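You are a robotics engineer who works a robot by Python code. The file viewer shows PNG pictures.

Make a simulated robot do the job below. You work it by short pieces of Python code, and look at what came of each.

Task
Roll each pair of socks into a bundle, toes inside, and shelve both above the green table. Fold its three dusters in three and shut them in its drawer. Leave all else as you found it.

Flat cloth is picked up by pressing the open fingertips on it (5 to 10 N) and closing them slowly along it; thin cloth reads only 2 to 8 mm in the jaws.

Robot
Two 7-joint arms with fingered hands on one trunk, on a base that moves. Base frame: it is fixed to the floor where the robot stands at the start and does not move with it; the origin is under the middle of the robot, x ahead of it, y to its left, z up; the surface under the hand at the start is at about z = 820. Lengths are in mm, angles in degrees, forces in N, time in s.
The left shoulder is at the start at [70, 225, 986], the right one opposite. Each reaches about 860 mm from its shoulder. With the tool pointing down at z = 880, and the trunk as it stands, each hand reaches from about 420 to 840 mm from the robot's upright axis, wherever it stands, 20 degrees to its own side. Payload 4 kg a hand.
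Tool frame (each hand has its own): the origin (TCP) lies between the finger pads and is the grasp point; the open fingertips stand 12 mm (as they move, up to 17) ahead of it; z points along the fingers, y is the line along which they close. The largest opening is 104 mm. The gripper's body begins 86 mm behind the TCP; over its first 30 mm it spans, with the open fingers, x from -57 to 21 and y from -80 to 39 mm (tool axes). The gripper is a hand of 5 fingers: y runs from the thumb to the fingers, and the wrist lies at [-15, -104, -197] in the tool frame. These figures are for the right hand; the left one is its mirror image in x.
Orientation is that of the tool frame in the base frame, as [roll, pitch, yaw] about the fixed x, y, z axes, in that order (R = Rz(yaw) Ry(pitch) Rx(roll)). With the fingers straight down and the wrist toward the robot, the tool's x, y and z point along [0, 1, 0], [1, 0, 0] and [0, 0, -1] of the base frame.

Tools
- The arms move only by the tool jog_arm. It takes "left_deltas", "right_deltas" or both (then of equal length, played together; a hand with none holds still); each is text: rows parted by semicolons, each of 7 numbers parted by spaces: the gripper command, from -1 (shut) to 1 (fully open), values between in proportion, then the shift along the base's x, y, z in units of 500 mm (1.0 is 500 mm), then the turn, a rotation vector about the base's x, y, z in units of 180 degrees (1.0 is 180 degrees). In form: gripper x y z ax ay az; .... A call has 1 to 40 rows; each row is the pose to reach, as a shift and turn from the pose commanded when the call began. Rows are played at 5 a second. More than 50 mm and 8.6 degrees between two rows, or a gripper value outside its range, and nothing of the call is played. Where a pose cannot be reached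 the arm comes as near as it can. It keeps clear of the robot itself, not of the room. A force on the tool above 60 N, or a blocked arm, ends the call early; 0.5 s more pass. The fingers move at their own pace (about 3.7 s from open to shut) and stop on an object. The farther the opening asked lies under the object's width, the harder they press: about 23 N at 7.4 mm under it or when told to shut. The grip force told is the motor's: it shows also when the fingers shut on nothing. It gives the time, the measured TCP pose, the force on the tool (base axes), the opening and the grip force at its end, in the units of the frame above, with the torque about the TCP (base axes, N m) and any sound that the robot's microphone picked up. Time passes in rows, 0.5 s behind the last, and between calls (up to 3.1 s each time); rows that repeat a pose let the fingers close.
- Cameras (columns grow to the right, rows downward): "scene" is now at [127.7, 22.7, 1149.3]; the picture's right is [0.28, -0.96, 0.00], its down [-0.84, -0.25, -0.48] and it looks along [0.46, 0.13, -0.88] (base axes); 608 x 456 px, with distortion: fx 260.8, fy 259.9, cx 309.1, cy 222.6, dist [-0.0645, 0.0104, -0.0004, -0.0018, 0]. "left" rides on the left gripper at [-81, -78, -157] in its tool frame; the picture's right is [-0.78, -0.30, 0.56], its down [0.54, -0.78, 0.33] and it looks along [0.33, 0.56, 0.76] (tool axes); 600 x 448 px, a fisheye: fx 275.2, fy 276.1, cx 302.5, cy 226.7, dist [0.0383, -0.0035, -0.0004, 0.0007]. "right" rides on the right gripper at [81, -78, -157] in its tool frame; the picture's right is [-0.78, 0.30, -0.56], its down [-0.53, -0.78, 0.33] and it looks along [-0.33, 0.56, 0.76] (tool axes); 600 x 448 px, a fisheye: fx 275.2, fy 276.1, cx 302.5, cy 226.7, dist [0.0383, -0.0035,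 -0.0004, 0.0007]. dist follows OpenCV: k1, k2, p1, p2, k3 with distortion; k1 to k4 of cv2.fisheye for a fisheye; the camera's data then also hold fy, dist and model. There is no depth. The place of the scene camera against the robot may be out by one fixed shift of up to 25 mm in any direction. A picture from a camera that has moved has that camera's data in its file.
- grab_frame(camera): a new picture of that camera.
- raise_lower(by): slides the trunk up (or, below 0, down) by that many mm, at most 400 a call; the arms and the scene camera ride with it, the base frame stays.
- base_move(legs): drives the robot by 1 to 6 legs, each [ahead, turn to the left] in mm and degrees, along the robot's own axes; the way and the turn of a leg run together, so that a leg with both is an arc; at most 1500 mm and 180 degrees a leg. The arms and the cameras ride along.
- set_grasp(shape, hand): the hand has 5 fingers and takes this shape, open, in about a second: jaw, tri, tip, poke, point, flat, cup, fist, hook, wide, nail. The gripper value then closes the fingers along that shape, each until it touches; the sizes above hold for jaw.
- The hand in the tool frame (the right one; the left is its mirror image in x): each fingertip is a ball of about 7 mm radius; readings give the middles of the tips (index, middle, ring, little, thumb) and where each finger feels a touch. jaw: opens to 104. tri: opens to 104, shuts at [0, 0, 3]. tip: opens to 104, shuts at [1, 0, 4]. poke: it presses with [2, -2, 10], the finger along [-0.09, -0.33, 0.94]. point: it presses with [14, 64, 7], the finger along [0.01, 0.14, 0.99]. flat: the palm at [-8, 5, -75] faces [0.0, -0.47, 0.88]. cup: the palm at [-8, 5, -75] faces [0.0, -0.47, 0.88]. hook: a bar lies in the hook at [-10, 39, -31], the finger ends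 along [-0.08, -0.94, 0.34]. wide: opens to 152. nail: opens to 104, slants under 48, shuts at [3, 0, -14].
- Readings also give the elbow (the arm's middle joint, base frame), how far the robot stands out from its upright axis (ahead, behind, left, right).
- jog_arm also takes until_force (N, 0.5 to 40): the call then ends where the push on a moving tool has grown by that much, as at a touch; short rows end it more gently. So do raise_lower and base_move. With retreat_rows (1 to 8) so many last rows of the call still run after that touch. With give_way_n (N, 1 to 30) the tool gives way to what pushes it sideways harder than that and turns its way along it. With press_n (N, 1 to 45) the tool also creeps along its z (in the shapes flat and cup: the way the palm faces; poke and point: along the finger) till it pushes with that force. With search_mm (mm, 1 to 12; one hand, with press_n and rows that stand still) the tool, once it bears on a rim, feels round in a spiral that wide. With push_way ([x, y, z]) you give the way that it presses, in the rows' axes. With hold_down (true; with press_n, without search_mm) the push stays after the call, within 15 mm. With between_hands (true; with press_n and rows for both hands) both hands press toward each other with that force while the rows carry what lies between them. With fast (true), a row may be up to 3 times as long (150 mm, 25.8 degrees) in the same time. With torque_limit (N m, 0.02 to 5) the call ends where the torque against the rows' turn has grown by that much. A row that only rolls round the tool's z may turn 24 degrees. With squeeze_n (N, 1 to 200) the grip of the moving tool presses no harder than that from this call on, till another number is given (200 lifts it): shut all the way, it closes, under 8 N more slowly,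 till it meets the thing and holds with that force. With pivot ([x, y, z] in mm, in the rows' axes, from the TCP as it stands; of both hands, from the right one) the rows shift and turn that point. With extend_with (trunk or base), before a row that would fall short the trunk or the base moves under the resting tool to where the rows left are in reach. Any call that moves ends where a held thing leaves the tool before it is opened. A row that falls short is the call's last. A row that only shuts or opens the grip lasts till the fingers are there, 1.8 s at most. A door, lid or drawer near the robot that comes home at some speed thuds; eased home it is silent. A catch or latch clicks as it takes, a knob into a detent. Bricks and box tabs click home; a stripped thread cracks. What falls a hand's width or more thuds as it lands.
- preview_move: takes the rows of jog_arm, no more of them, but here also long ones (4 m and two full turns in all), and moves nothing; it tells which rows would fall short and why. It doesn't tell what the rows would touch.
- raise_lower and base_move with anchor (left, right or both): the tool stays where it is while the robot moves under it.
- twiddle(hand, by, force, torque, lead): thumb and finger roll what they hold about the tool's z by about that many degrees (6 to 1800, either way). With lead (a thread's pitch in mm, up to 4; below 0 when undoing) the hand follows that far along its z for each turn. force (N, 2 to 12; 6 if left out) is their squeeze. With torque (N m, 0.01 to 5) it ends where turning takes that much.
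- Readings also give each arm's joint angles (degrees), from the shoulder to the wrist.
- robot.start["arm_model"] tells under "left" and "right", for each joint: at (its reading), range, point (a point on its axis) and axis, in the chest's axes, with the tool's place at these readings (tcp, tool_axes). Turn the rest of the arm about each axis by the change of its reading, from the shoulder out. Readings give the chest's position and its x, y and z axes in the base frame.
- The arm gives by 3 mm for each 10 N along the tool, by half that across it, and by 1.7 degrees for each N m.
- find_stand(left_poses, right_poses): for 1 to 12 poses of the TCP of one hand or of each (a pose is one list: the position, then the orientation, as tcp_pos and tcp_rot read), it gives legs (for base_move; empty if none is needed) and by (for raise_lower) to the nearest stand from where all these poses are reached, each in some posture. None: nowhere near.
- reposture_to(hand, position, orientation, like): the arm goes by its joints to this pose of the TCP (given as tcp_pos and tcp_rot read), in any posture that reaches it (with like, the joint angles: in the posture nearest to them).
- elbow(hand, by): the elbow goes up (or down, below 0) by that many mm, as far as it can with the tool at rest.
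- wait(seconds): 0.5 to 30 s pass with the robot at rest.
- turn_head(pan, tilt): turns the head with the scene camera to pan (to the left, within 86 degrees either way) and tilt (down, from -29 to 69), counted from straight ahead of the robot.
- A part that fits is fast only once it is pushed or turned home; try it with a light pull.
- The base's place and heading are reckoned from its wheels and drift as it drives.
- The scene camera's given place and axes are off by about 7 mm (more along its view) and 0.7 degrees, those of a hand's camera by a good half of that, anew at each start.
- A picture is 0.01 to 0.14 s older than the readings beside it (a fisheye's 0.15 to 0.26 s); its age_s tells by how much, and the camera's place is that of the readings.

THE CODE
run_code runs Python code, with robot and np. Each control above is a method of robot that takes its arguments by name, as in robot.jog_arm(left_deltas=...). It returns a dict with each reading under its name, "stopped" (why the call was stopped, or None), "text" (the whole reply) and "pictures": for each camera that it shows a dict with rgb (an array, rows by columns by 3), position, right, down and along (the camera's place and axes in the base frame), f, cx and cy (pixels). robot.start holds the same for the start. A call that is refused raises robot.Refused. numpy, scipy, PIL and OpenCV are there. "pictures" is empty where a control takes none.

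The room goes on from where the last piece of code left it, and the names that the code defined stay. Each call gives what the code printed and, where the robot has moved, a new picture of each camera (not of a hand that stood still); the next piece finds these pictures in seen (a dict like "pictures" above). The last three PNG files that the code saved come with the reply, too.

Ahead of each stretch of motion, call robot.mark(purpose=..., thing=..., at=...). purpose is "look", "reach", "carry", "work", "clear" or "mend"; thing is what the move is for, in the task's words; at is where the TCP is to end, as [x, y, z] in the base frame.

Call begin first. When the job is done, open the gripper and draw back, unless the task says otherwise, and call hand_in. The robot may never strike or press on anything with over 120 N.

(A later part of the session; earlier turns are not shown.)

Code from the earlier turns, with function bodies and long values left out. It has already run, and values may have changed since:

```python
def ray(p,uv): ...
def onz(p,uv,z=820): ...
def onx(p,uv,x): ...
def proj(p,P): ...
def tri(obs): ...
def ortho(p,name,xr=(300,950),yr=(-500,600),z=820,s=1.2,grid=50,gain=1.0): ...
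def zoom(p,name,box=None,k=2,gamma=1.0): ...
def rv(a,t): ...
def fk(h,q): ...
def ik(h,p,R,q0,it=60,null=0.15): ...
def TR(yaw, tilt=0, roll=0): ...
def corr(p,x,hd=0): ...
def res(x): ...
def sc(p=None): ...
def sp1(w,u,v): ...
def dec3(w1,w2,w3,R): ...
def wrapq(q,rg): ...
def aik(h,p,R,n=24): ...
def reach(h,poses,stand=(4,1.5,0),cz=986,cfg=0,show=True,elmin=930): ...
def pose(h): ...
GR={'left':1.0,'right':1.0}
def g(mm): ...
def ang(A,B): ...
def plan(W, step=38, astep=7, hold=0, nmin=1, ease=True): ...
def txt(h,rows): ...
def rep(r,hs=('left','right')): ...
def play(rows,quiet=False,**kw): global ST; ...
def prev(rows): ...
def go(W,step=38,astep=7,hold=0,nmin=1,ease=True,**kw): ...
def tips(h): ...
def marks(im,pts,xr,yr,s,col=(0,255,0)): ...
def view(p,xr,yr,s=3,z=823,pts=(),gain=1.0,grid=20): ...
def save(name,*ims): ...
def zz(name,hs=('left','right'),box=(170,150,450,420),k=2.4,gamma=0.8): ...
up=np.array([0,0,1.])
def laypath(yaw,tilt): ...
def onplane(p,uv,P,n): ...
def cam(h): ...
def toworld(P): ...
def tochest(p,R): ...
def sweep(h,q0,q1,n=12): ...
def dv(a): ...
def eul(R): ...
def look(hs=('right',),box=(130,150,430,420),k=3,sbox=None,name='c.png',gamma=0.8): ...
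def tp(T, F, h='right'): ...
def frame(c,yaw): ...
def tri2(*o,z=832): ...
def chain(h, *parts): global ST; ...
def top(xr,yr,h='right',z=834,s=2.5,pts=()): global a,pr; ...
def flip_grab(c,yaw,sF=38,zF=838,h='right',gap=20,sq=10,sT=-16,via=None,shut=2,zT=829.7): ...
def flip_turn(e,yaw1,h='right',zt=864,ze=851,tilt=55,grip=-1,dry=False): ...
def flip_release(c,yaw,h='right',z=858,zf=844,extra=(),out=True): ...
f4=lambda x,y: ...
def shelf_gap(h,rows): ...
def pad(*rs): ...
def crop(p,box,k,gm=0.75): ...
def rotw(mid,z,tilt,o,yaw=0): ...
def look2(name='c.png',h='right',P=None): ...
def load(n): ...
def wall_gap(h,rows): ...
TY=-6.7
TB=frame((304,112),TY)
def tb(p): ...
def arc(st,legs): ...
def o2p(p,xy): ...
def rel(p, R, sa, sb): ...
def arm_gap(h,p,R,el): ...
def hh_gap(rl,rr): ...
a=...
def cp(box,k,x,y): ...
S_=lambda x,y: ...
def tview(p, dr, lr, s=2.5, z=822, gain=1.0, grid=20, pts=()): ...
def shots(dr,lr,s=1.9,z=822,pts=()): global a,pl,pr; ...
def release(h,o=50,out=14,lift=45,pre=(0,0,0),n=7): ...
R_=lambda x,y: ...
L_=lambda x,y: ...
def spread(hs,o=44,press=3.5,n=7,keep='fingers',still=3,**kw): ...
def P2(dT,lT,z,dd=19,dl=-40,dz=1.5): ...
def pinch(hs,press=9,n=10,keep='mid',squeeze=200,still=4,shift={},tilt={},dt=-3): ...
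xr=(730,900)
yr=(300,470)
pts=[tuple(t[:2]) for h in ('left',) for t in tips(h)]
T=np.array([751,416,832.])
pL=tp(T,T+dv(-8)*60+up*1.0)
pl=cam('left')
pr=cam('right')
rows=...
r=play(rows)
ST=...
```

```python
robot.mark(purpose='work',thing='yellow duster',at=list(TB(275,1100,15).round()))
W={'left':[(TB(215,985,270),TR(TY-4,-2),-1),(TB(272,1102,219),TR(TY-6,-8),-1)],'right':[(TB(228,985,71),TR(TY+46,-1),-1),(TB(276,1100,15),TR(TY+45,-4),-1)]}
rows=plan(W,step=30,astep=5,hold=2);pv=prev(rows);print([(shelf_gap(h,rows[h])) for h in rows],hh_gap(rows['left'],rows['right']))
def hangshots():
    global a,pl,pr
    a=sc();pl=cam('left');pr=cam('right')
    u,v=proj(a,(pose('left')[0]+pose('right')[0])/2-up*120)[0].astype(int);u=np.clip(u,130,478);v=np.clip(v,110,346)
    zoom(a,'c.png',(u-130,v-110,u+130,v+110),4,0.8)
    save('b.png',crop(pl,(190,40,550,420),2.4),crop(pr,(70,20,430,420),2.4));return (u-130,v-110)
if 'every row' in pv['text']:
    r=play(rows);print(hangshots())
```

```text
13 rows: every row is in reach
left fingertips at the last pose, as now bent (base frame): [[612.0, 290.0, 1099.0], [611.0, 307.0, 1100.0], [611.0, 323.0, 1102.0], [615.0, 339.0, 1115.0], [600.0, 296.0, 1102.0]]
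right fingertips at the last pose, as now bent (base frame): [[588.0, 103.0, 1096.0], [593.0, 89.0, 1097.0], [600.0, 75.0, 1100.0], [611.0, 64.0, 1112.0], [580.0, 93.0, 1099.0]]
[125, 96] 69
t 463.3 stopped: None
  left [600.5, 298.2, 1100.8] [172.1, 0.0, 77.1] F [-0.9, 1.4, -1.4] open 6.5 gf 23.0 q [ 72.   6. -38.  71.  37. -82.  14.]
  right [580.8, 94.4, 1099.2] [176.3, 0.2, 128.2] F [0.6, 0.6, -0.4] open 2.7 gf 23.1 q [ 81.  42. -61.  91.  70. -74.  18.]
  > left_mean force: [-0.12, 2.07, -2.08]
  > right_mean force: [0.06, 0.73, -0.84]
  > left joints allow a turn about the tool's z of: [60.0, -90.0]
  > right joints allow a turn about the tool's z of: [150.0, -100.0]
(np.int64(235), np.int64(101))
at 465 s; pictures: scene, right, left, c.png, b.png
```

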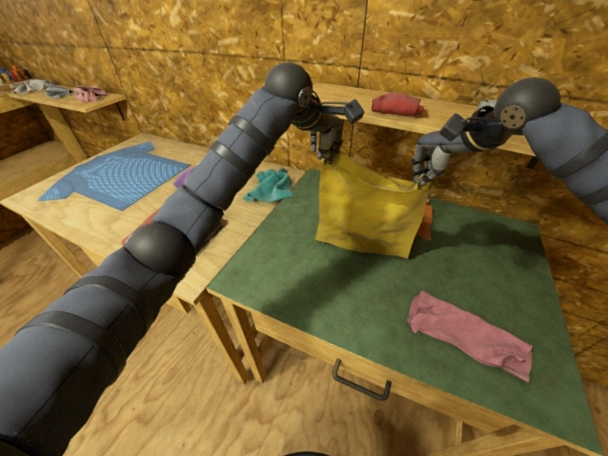

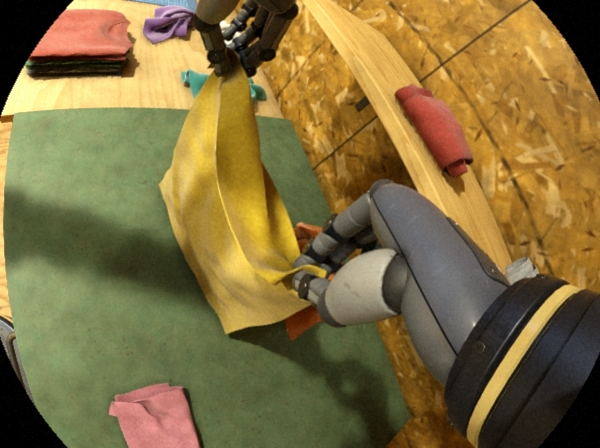

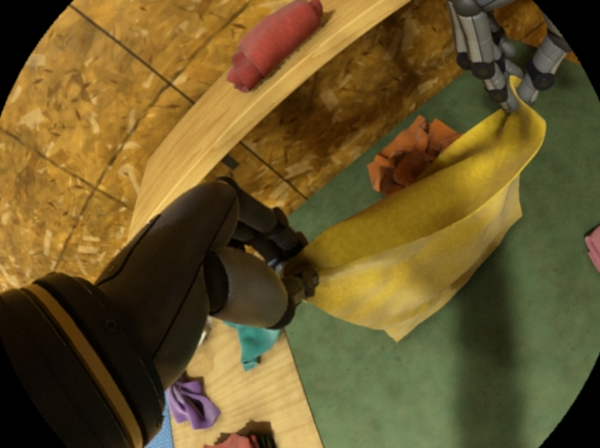

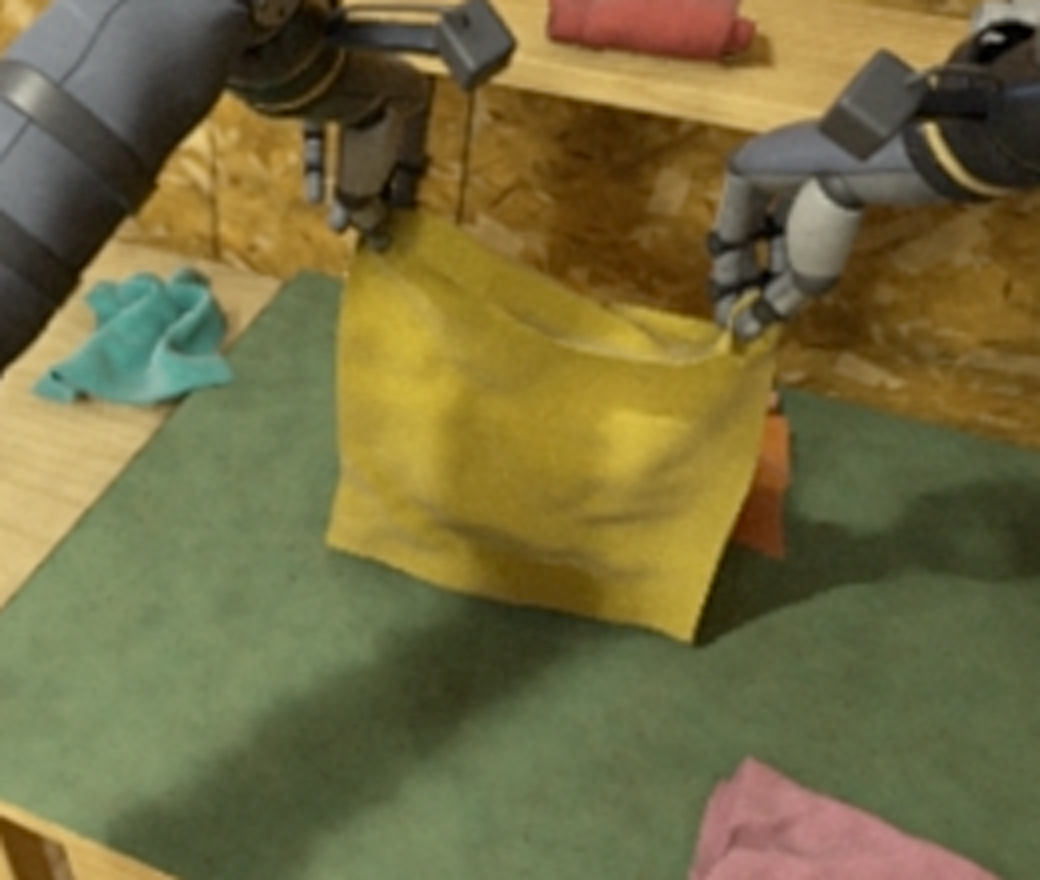

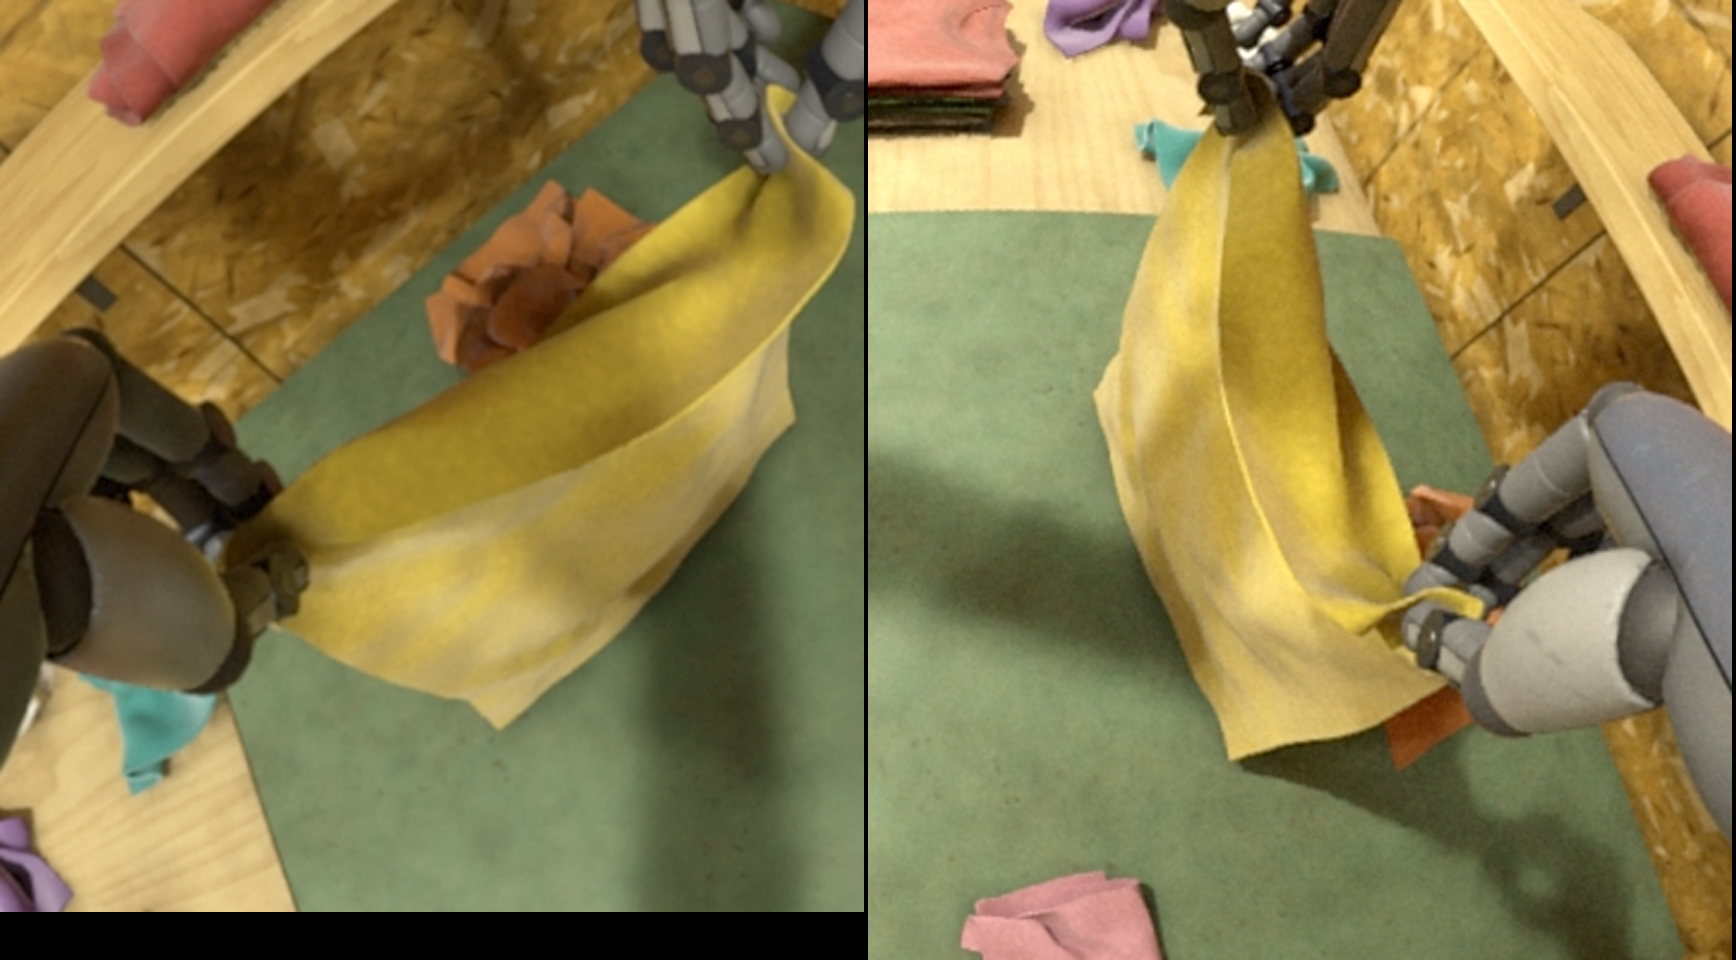

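```python
S_=lambda x,y:(a,cp((235,101),4,x,y));L_=lambda x,y:(pl,cp((190,40),2.4,x,y));R_=lambda x,y:(pr,cp((70,20),2.4,x-868,y))
for nm,o in [('BL',[S_(328,543),L_(500,728),R_(1093,398)]),('BR',[S_(694,643),L_(794,420),R_(1231,759)]),('BL2',[L_(500,728),R_(1093,398)]),('BR2',[L_(794,420),R_(1231,759)])]:
    X,e=tri(o);print(nm,X.round(),tb(X),e)
print(tb(pose('left')[0]),tb(pose('right')[0]))
```

```text
BL [601. 321. 839.] [270.8 241.9] [2.3, 8.7, 8.1]
BR [608.  51. 817.] [308.6 -24.7] [1.7, 4.2, 4.3]
BL2 [605. 326. 822.] [274.5 247.4] [7.9, 7.9]
BR2 [606.  54. 825.] [306.2 -22.1] [3.9, 3.9]
[272.8 219.5] [277.   14.8]
at 465 s; pictures: none, as the robot has not moved
```

```python
robot.mark(purpose='work',thing='yellow duster',at=list(TB(80,845,10).round()))
def path(l,R0,R1,dd=0): return [(TB(300+dd,1116,l),None,-1),(TB(332+dd,1114,l),None,-1),(TB(318+dd,1092,l),None,-1),(TB(255+dd,1035,l),R0,-1),(TB(165+dd,950,l),R1,-1),(TB(100+dd,880,l),None,-1),(TB(72+dd,850,l),None,-1)]
W={'left':path(219,TR(TY-6,-5),TR(TY-6,-2)),'right':path(12,TR(TY+45,-3),TR(TY+45,-1.5),4)}
rows=plan(W,step=20,astep=5,hold=1);pv=prev(rows);print([(shelf_gap(h,rows[h])) for h in rows],hh_gap(rows['left'],rows['right']))
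if 'every row' in pv['text']:
    r=play(rows);shots((0,400),(-60,290),s=1.7)
```

```text
25 rows: every row is in reach
left fingertips at the last pose, as now bent (base frame): [[413.0, 313.0, 847.0], [411.0, 330.0, 848.0], [412.0, 346.0, 851.0], [417.0, 361.0, 864.0], [400.0, 319.0, 852.0]]
right fingertips at the last pose, as now bent (base frame): [[388.0, 124.0, 847.0], [393.0, 110.0, 847.0], [400.0, 96.0, 850.0], [411.0, 85.0, 862.0], [381.0, 114.0, 850.0]]
[70, 43] 85
t 470.4 stopped: None
  left [400.5, 321.3, 850.6] [178.0, -0.1, 77.4] F [1.8, 1.0, -0.8] open 6.5 gf 22.7 q [ 31.  29. -46. 112.  25. -75.  29.]
  right [380.9, 115.2, 850.6] [178.2, -0.1, 128.6] F [1.8, -0.6, 1.0] open 2.7 gf 23.3 q [ 47.  51. -74. 126.  29. -64.  52.]
  > left joints allow a turn about the tool's z of: [200.0, -70.0]
  > right joints allow a turn about the tool's z of: [60.0, -220.0]
at 471 s; pictures: scene, right, left, a.png, b.png, c.png
```

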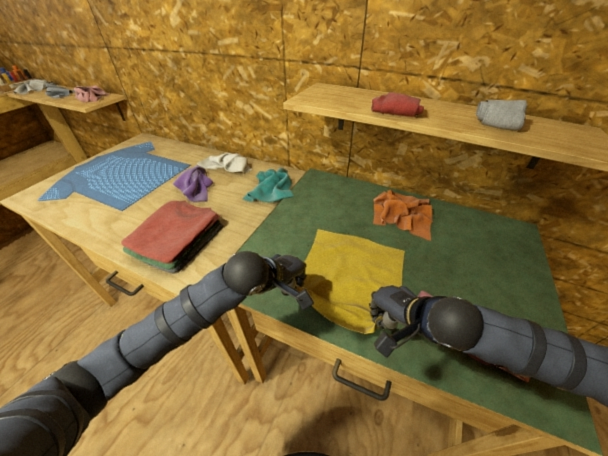

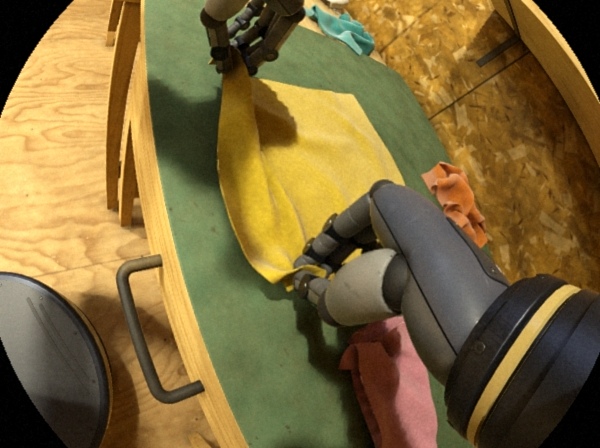

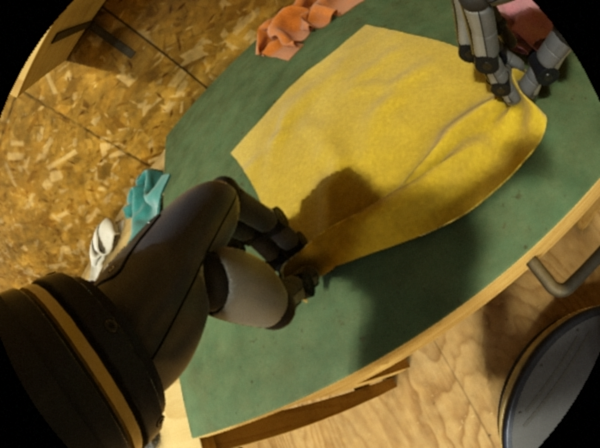

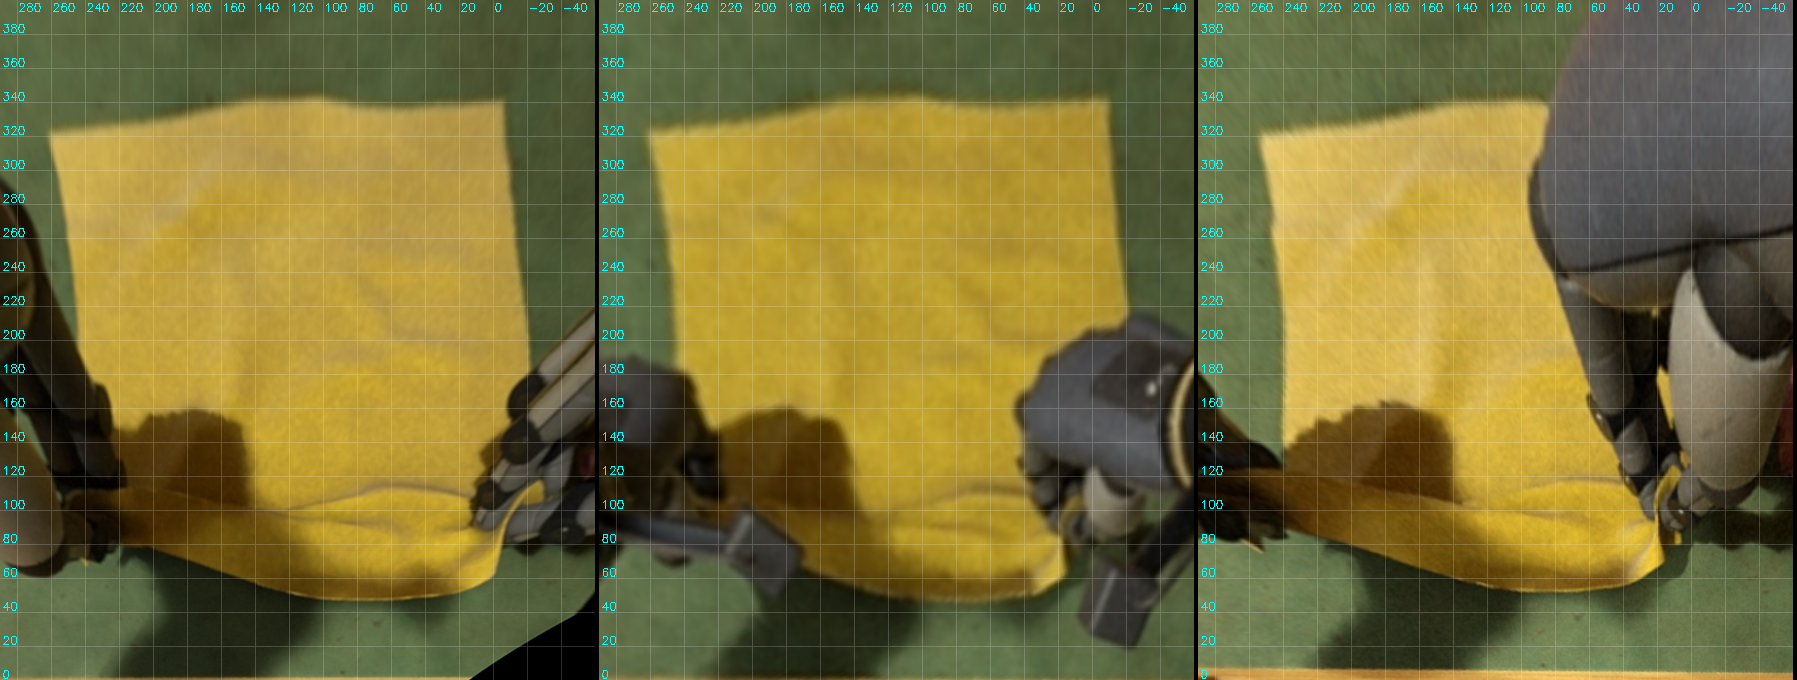

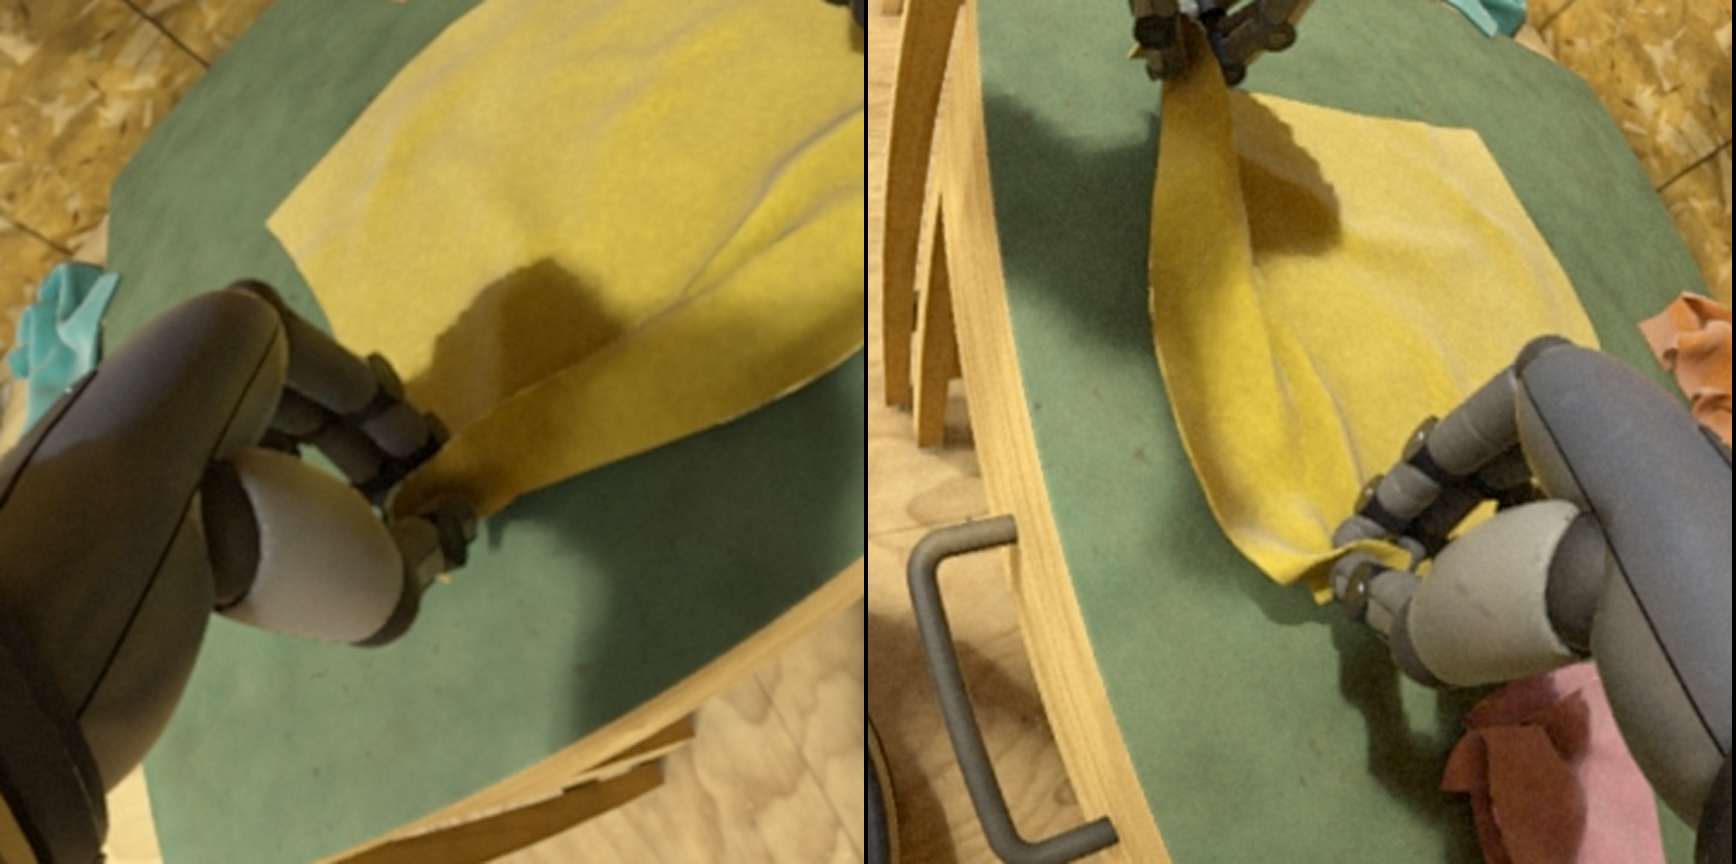

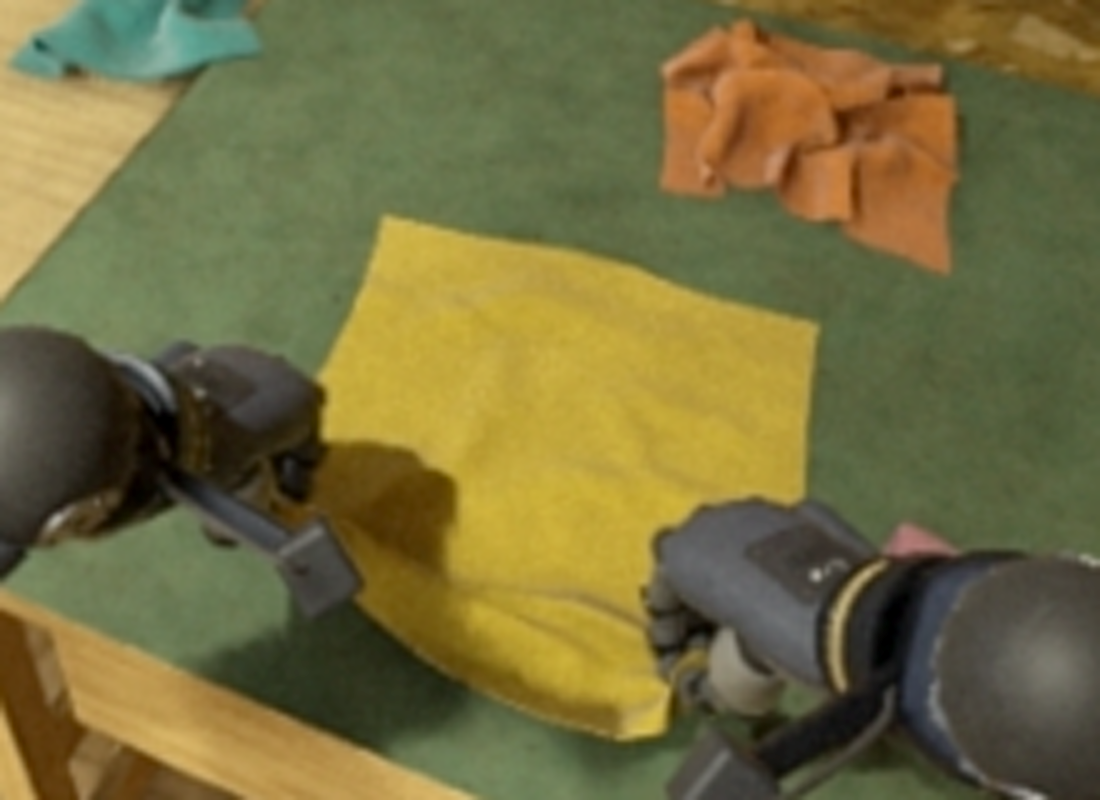

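```python
robot.mark(purpose='clear',thing='yellow duster',at=list(TB(55,833,-5).round()))
rl=chain('left',([(TB(62,838,221),TR(TY-4,-4),-1),(TB(60,832,221),TR(TY-4,-4),-1)],dict(step=8,nmin=3)))
rr=chain('right',([(TB(70,838,6),TR(TY+48,-4),-1),(TB(68,832,4),TR(TY+48,-4),-1)],dict(step=8,nmin=3)))
def opn(r0,o,n=6,tilt=2.5):
    p,R,_=r0;d=-R[:,1].copy();d[2]=0;d/=np.linalg.norm(d)
    return [(p+d*(o-5)/2*(i+1)/n+up*0.8*(i+1)/n,rv(R[:,0],np.radians(tilt*(i+1)/n))@R,g(5+(o-5)*(i+1)/n)) for i in range(n)]
rl,rr=pad(rl,rr);rl+=opn(rl[-1],40);rr+=opn(rr[-1],44);rl,rr=pad(rl+[rl[-1]],rr)
r=play({'left':rl,'right':rr});print(tips('left').round(1),tips('right').round(1))
shots((0,200),(-60,290),s=1.7)
save('b.png',crop(pl,(240,60,580,360),2.7),crop(pr,(170,20,400,370),2.4))
```

```text
t 473.4 stopped: None
  left [372.6, 327.5, 832.9] [178.3, 0.0, 79.1] F [1.5, 1.8, -0.8] open 41.8 gf 0.0 q [ 26.  32. -47. 116.  22. -74.  32.]
  right [357.4, 95.3, 832.6] [178.4, -0.2, 131.0] F [0.5, 0.7, 0.5] open 46.0 gf 0.0 q [ 43.  55. -75. 128.  26. -59.  51.]
  > left joints allow a turn about the tool's z of: [210.0, -80.0]
  > right joints allow a turn about the tool's z of: [110.0, -230.0]
[[398.5 316.2 829.8]
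 [401.  333.  830. ]
 [404.3 349.4 833.5]
 [408.6 363.2 845.9]
 [344.3 333.7 828.6]] [[375.5 119.4 829.3]
 [386.8 106.  829.5]
 [397.   93.8 833.8]
 [408.9  83.1 845.3]
 [333.7  74.2 828.3]]
at 473 s; pictures: scene, right, left, a.png, c.png, b.png
```

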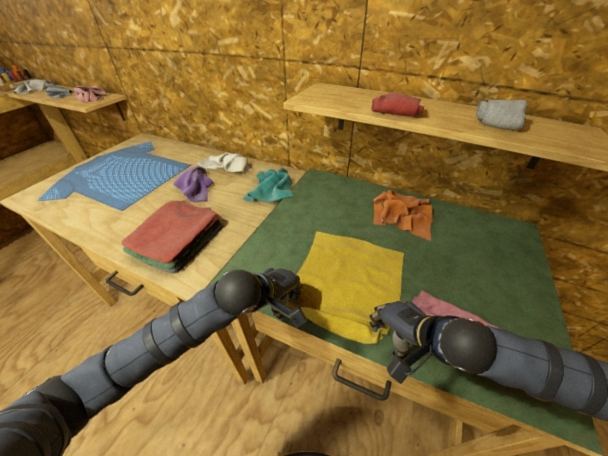

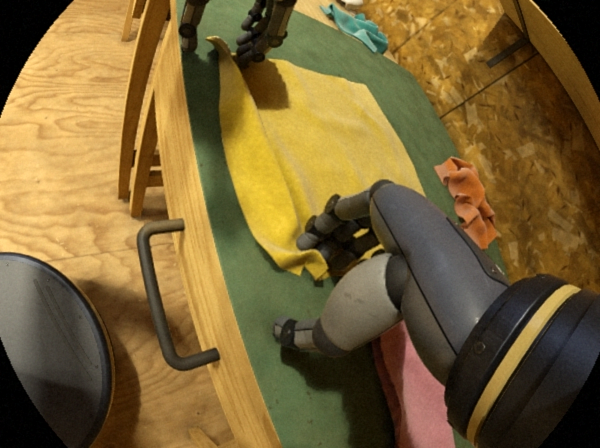

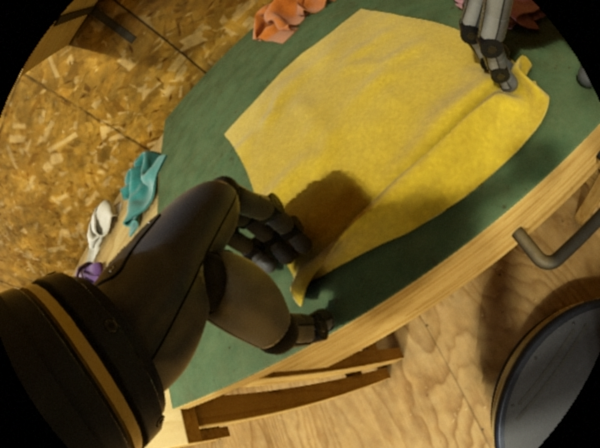

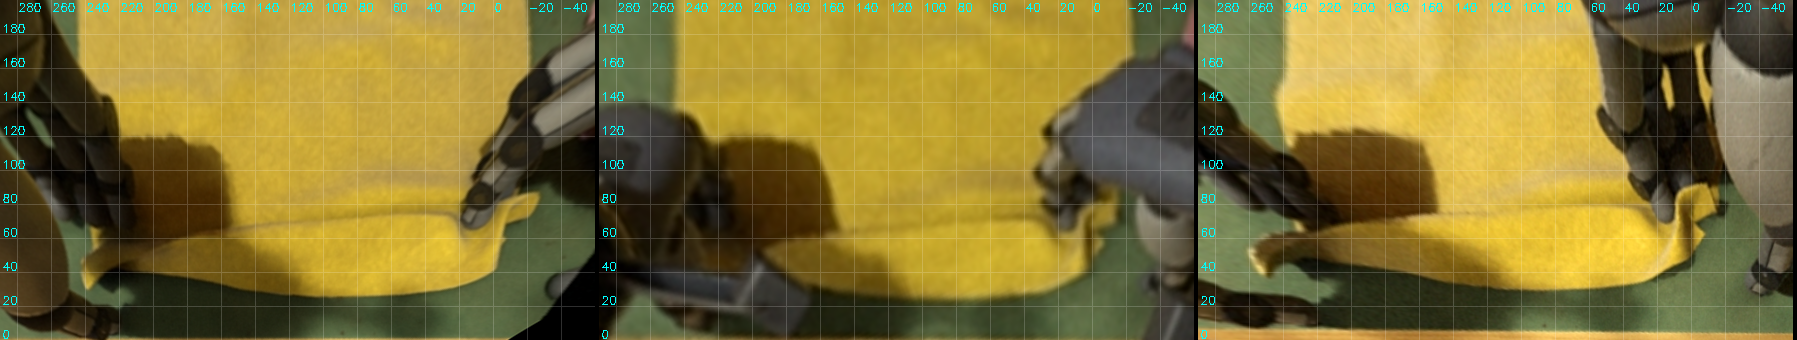

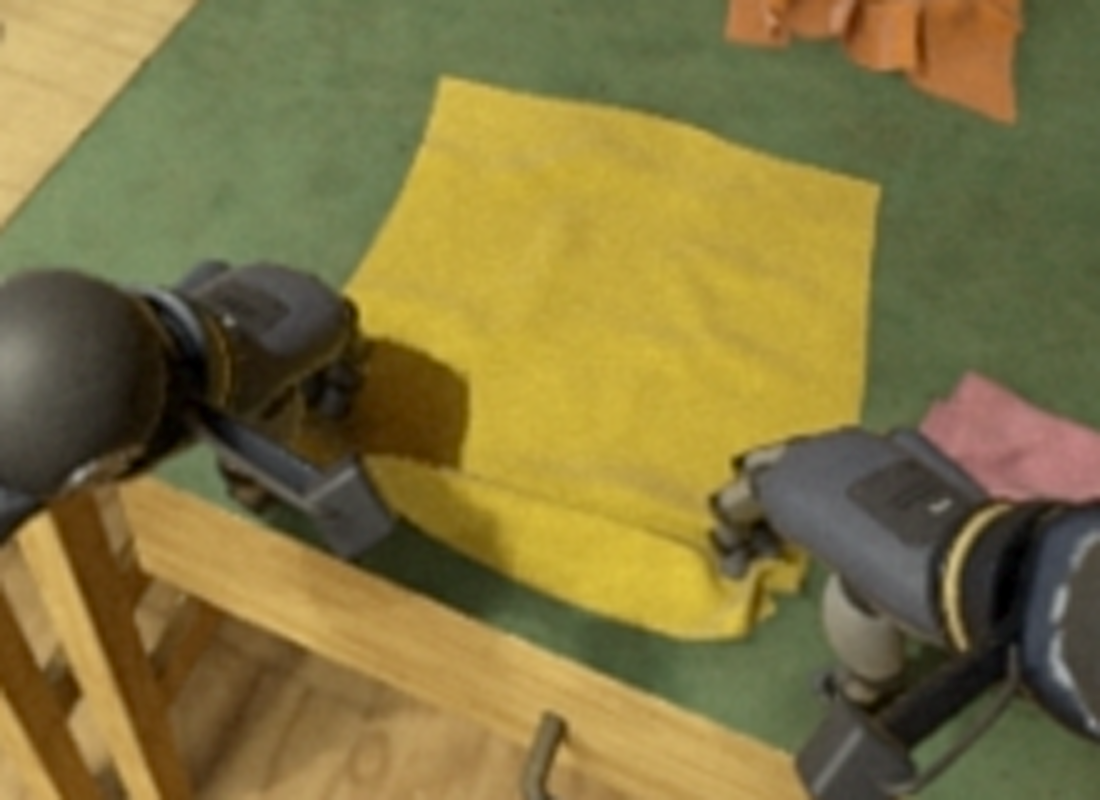

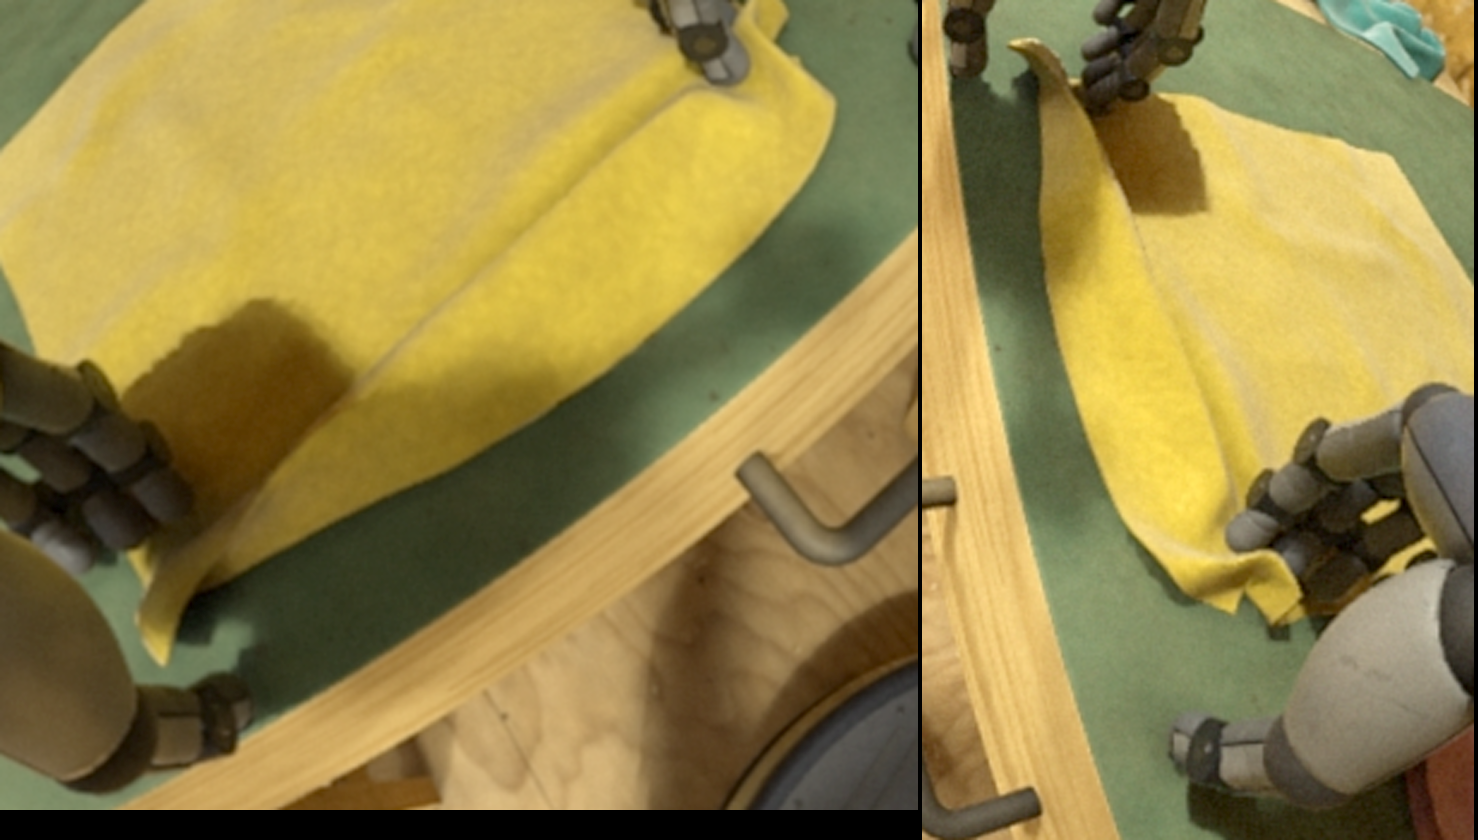

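```python
save('a.png',crop(pr,(275,235,345,300),12),crop(pl,(490,40,560,120),10))
save('b.png',crop(pr,(190,20,260,100),10),crop(pl,(270,235,350,315),10))
save('c.png',tview(pr,(10,110),(-50,50),7,z=824,pts=tips('right')),tview(pl,(0,100),(160,270),7,z=824,gain=1.6,pts=tips('left')))
```

```text
at 473 s; pictures: a.png, b.png, c.png
```

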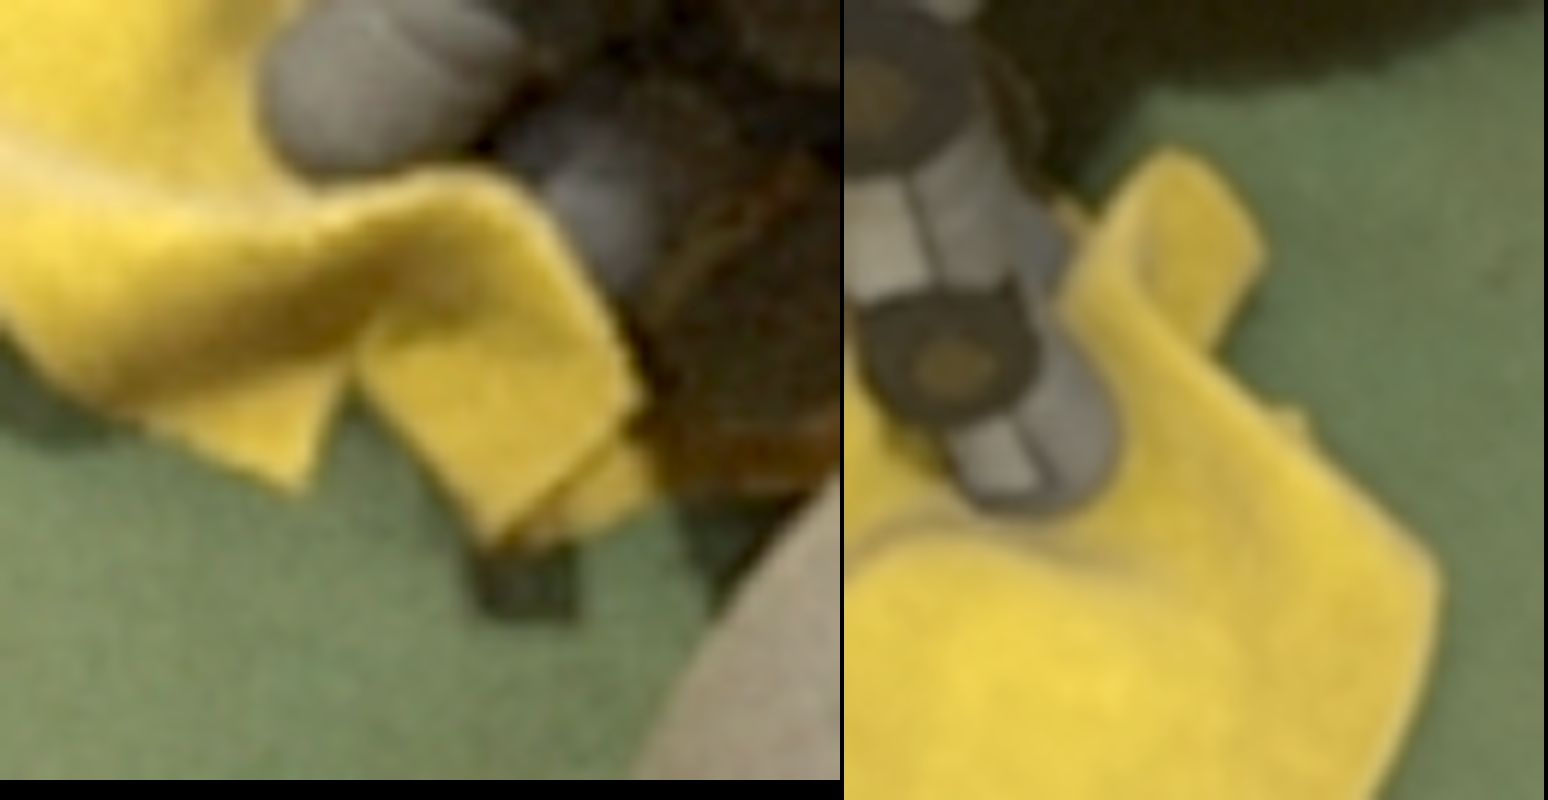

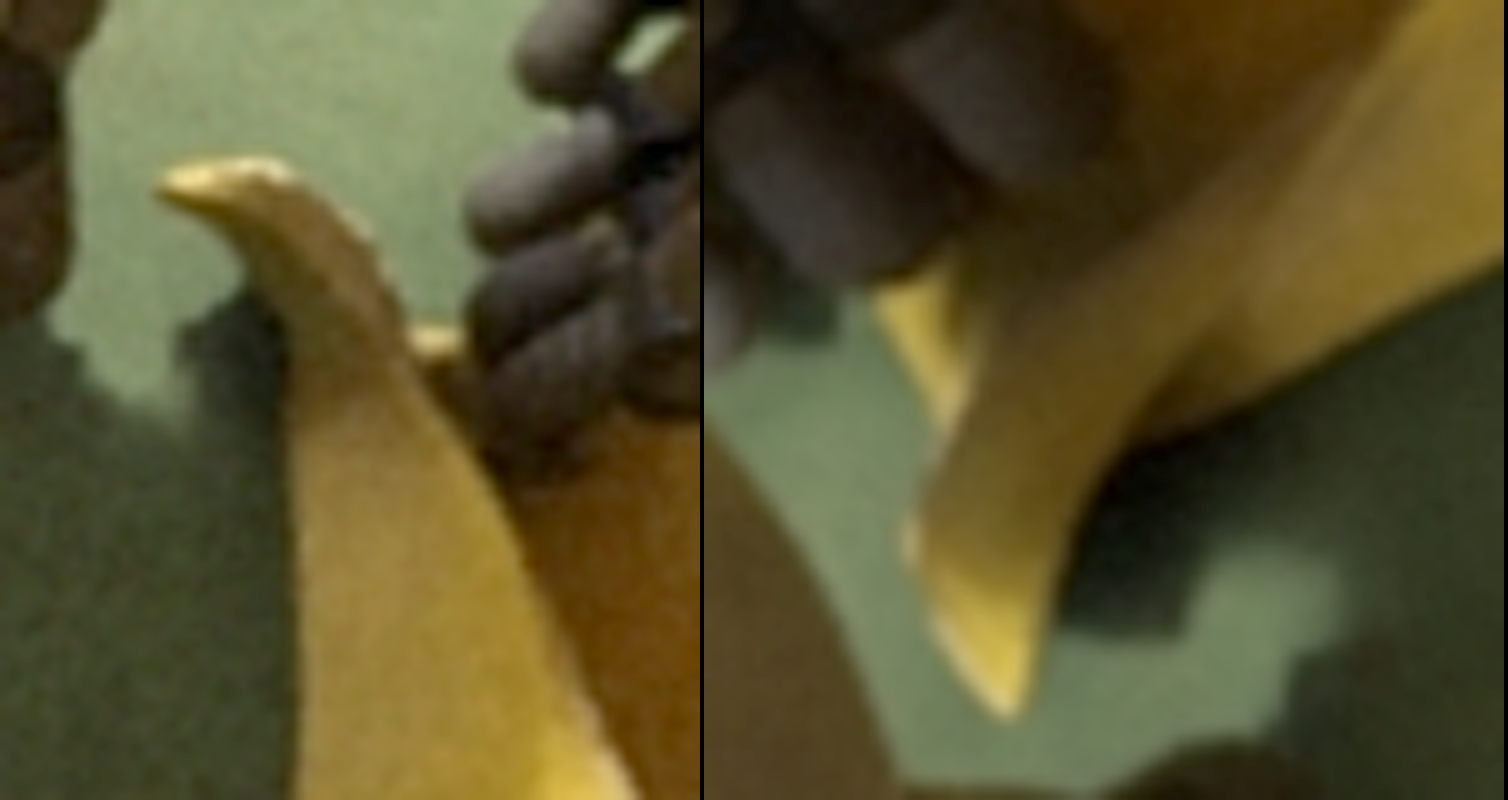

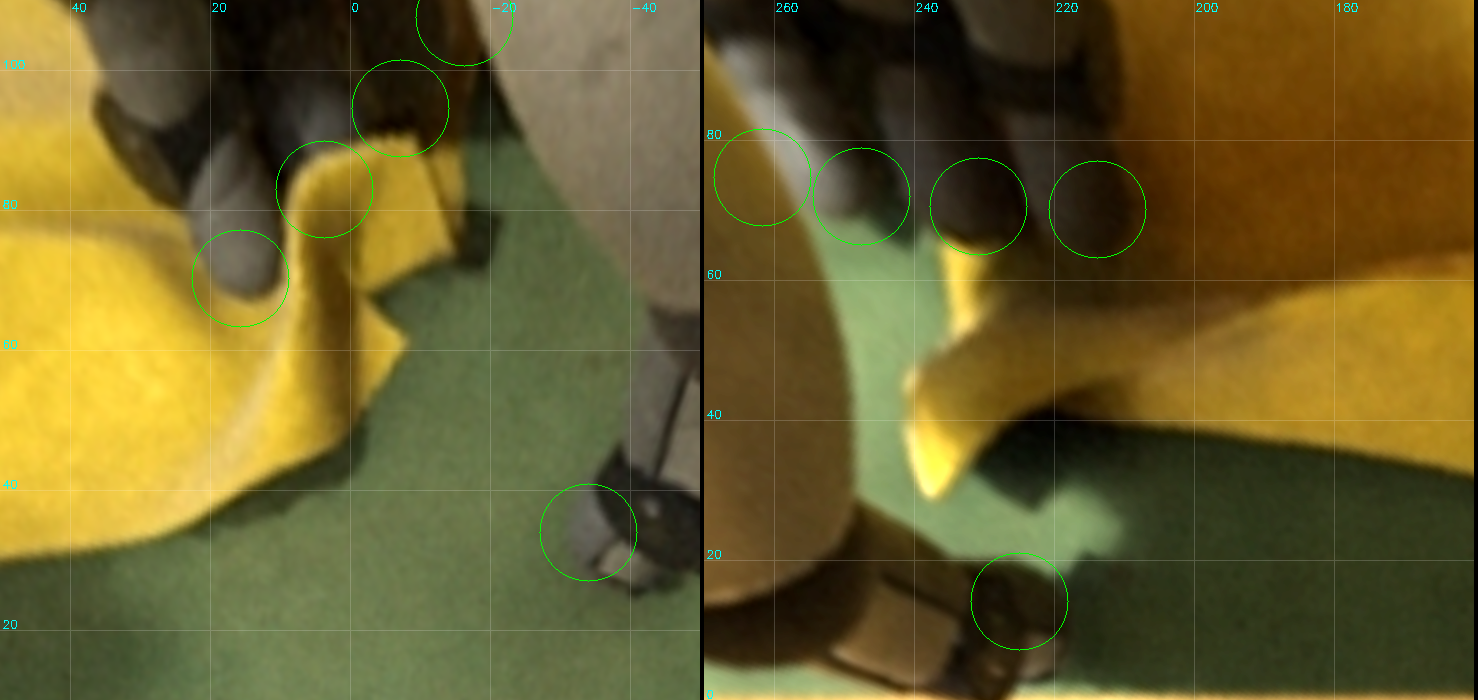

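```python
robot.mark(purpose='work',thing='yellow duster',at=list(TB(55,833,-5).round()))
pR=tp(TB(60,830.5,-4),TB(84,832.8,21));pL=tp(TB(38,830.5,233),TB(80,833,223))
def hop(h,pp,lift):
    p,R=pose(h);return chain(h,([(p+up*lift*0.8+(pp[0]-p)*0.15,R,GR[h]*0.7+pp[2]*0.3),(pp[0]+up*lift,pp[1],pp[2]),(pp[0]+up*lift*0.5,pp[1],pp[2]),pp],dict(step=8,nmin=10)))
rl,rr=pad(hop('left',pL,24),hop('right',pR,16))
r=play({'left':rl,'right':rr})
pl=cam('left');pr=cam('right');print(tips('left').round(1),tips('right').round(1))
save('c.png',tview(pr,(10,110),(-50,50),7,z=824,pts=tips('right')),tview(pl,(0,100),(160,270),7,z=824,gain=1.6,pts=tips('left')))
```

```text
t 476.0 stopped: None
  left [388.7, 331.2, 835.1] [176.9, 0.0, 70.3] F [0.2, -0.5, -0.7] open 30.0 gf 0.2 q [ 29.  34. -46. 112.  31. -67.  22.]
  right [376.0, 111.7, 834.2] [176.4, 0.1, 129.5] F [0.9, 0.0, 1.8] open 18.2 gf 0.2 q [ 44.  52. -75. 125.  24. -60.  52.]
  > left joints allow a turn about the tool's z of: [200.0, -90.0]
  > right joints allow a turn about the tool's z of: [70.0, -230.0]
[[406.7 318.5 831.8]
 [413.3 334.3 833.1]
 [418.6 349.1 836. ]
 [424.  364.  847.8]
 [367.8 338.3 830.6]] [[386.  127.6 831. ]
 [396.4 113.6 831.6]
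 [407.3 102.  834.8]
 [418.   90.8 848.7]
 [362.6  99.8 830.3]]
at 476 s; pictures: scene, right, left, c.png
```

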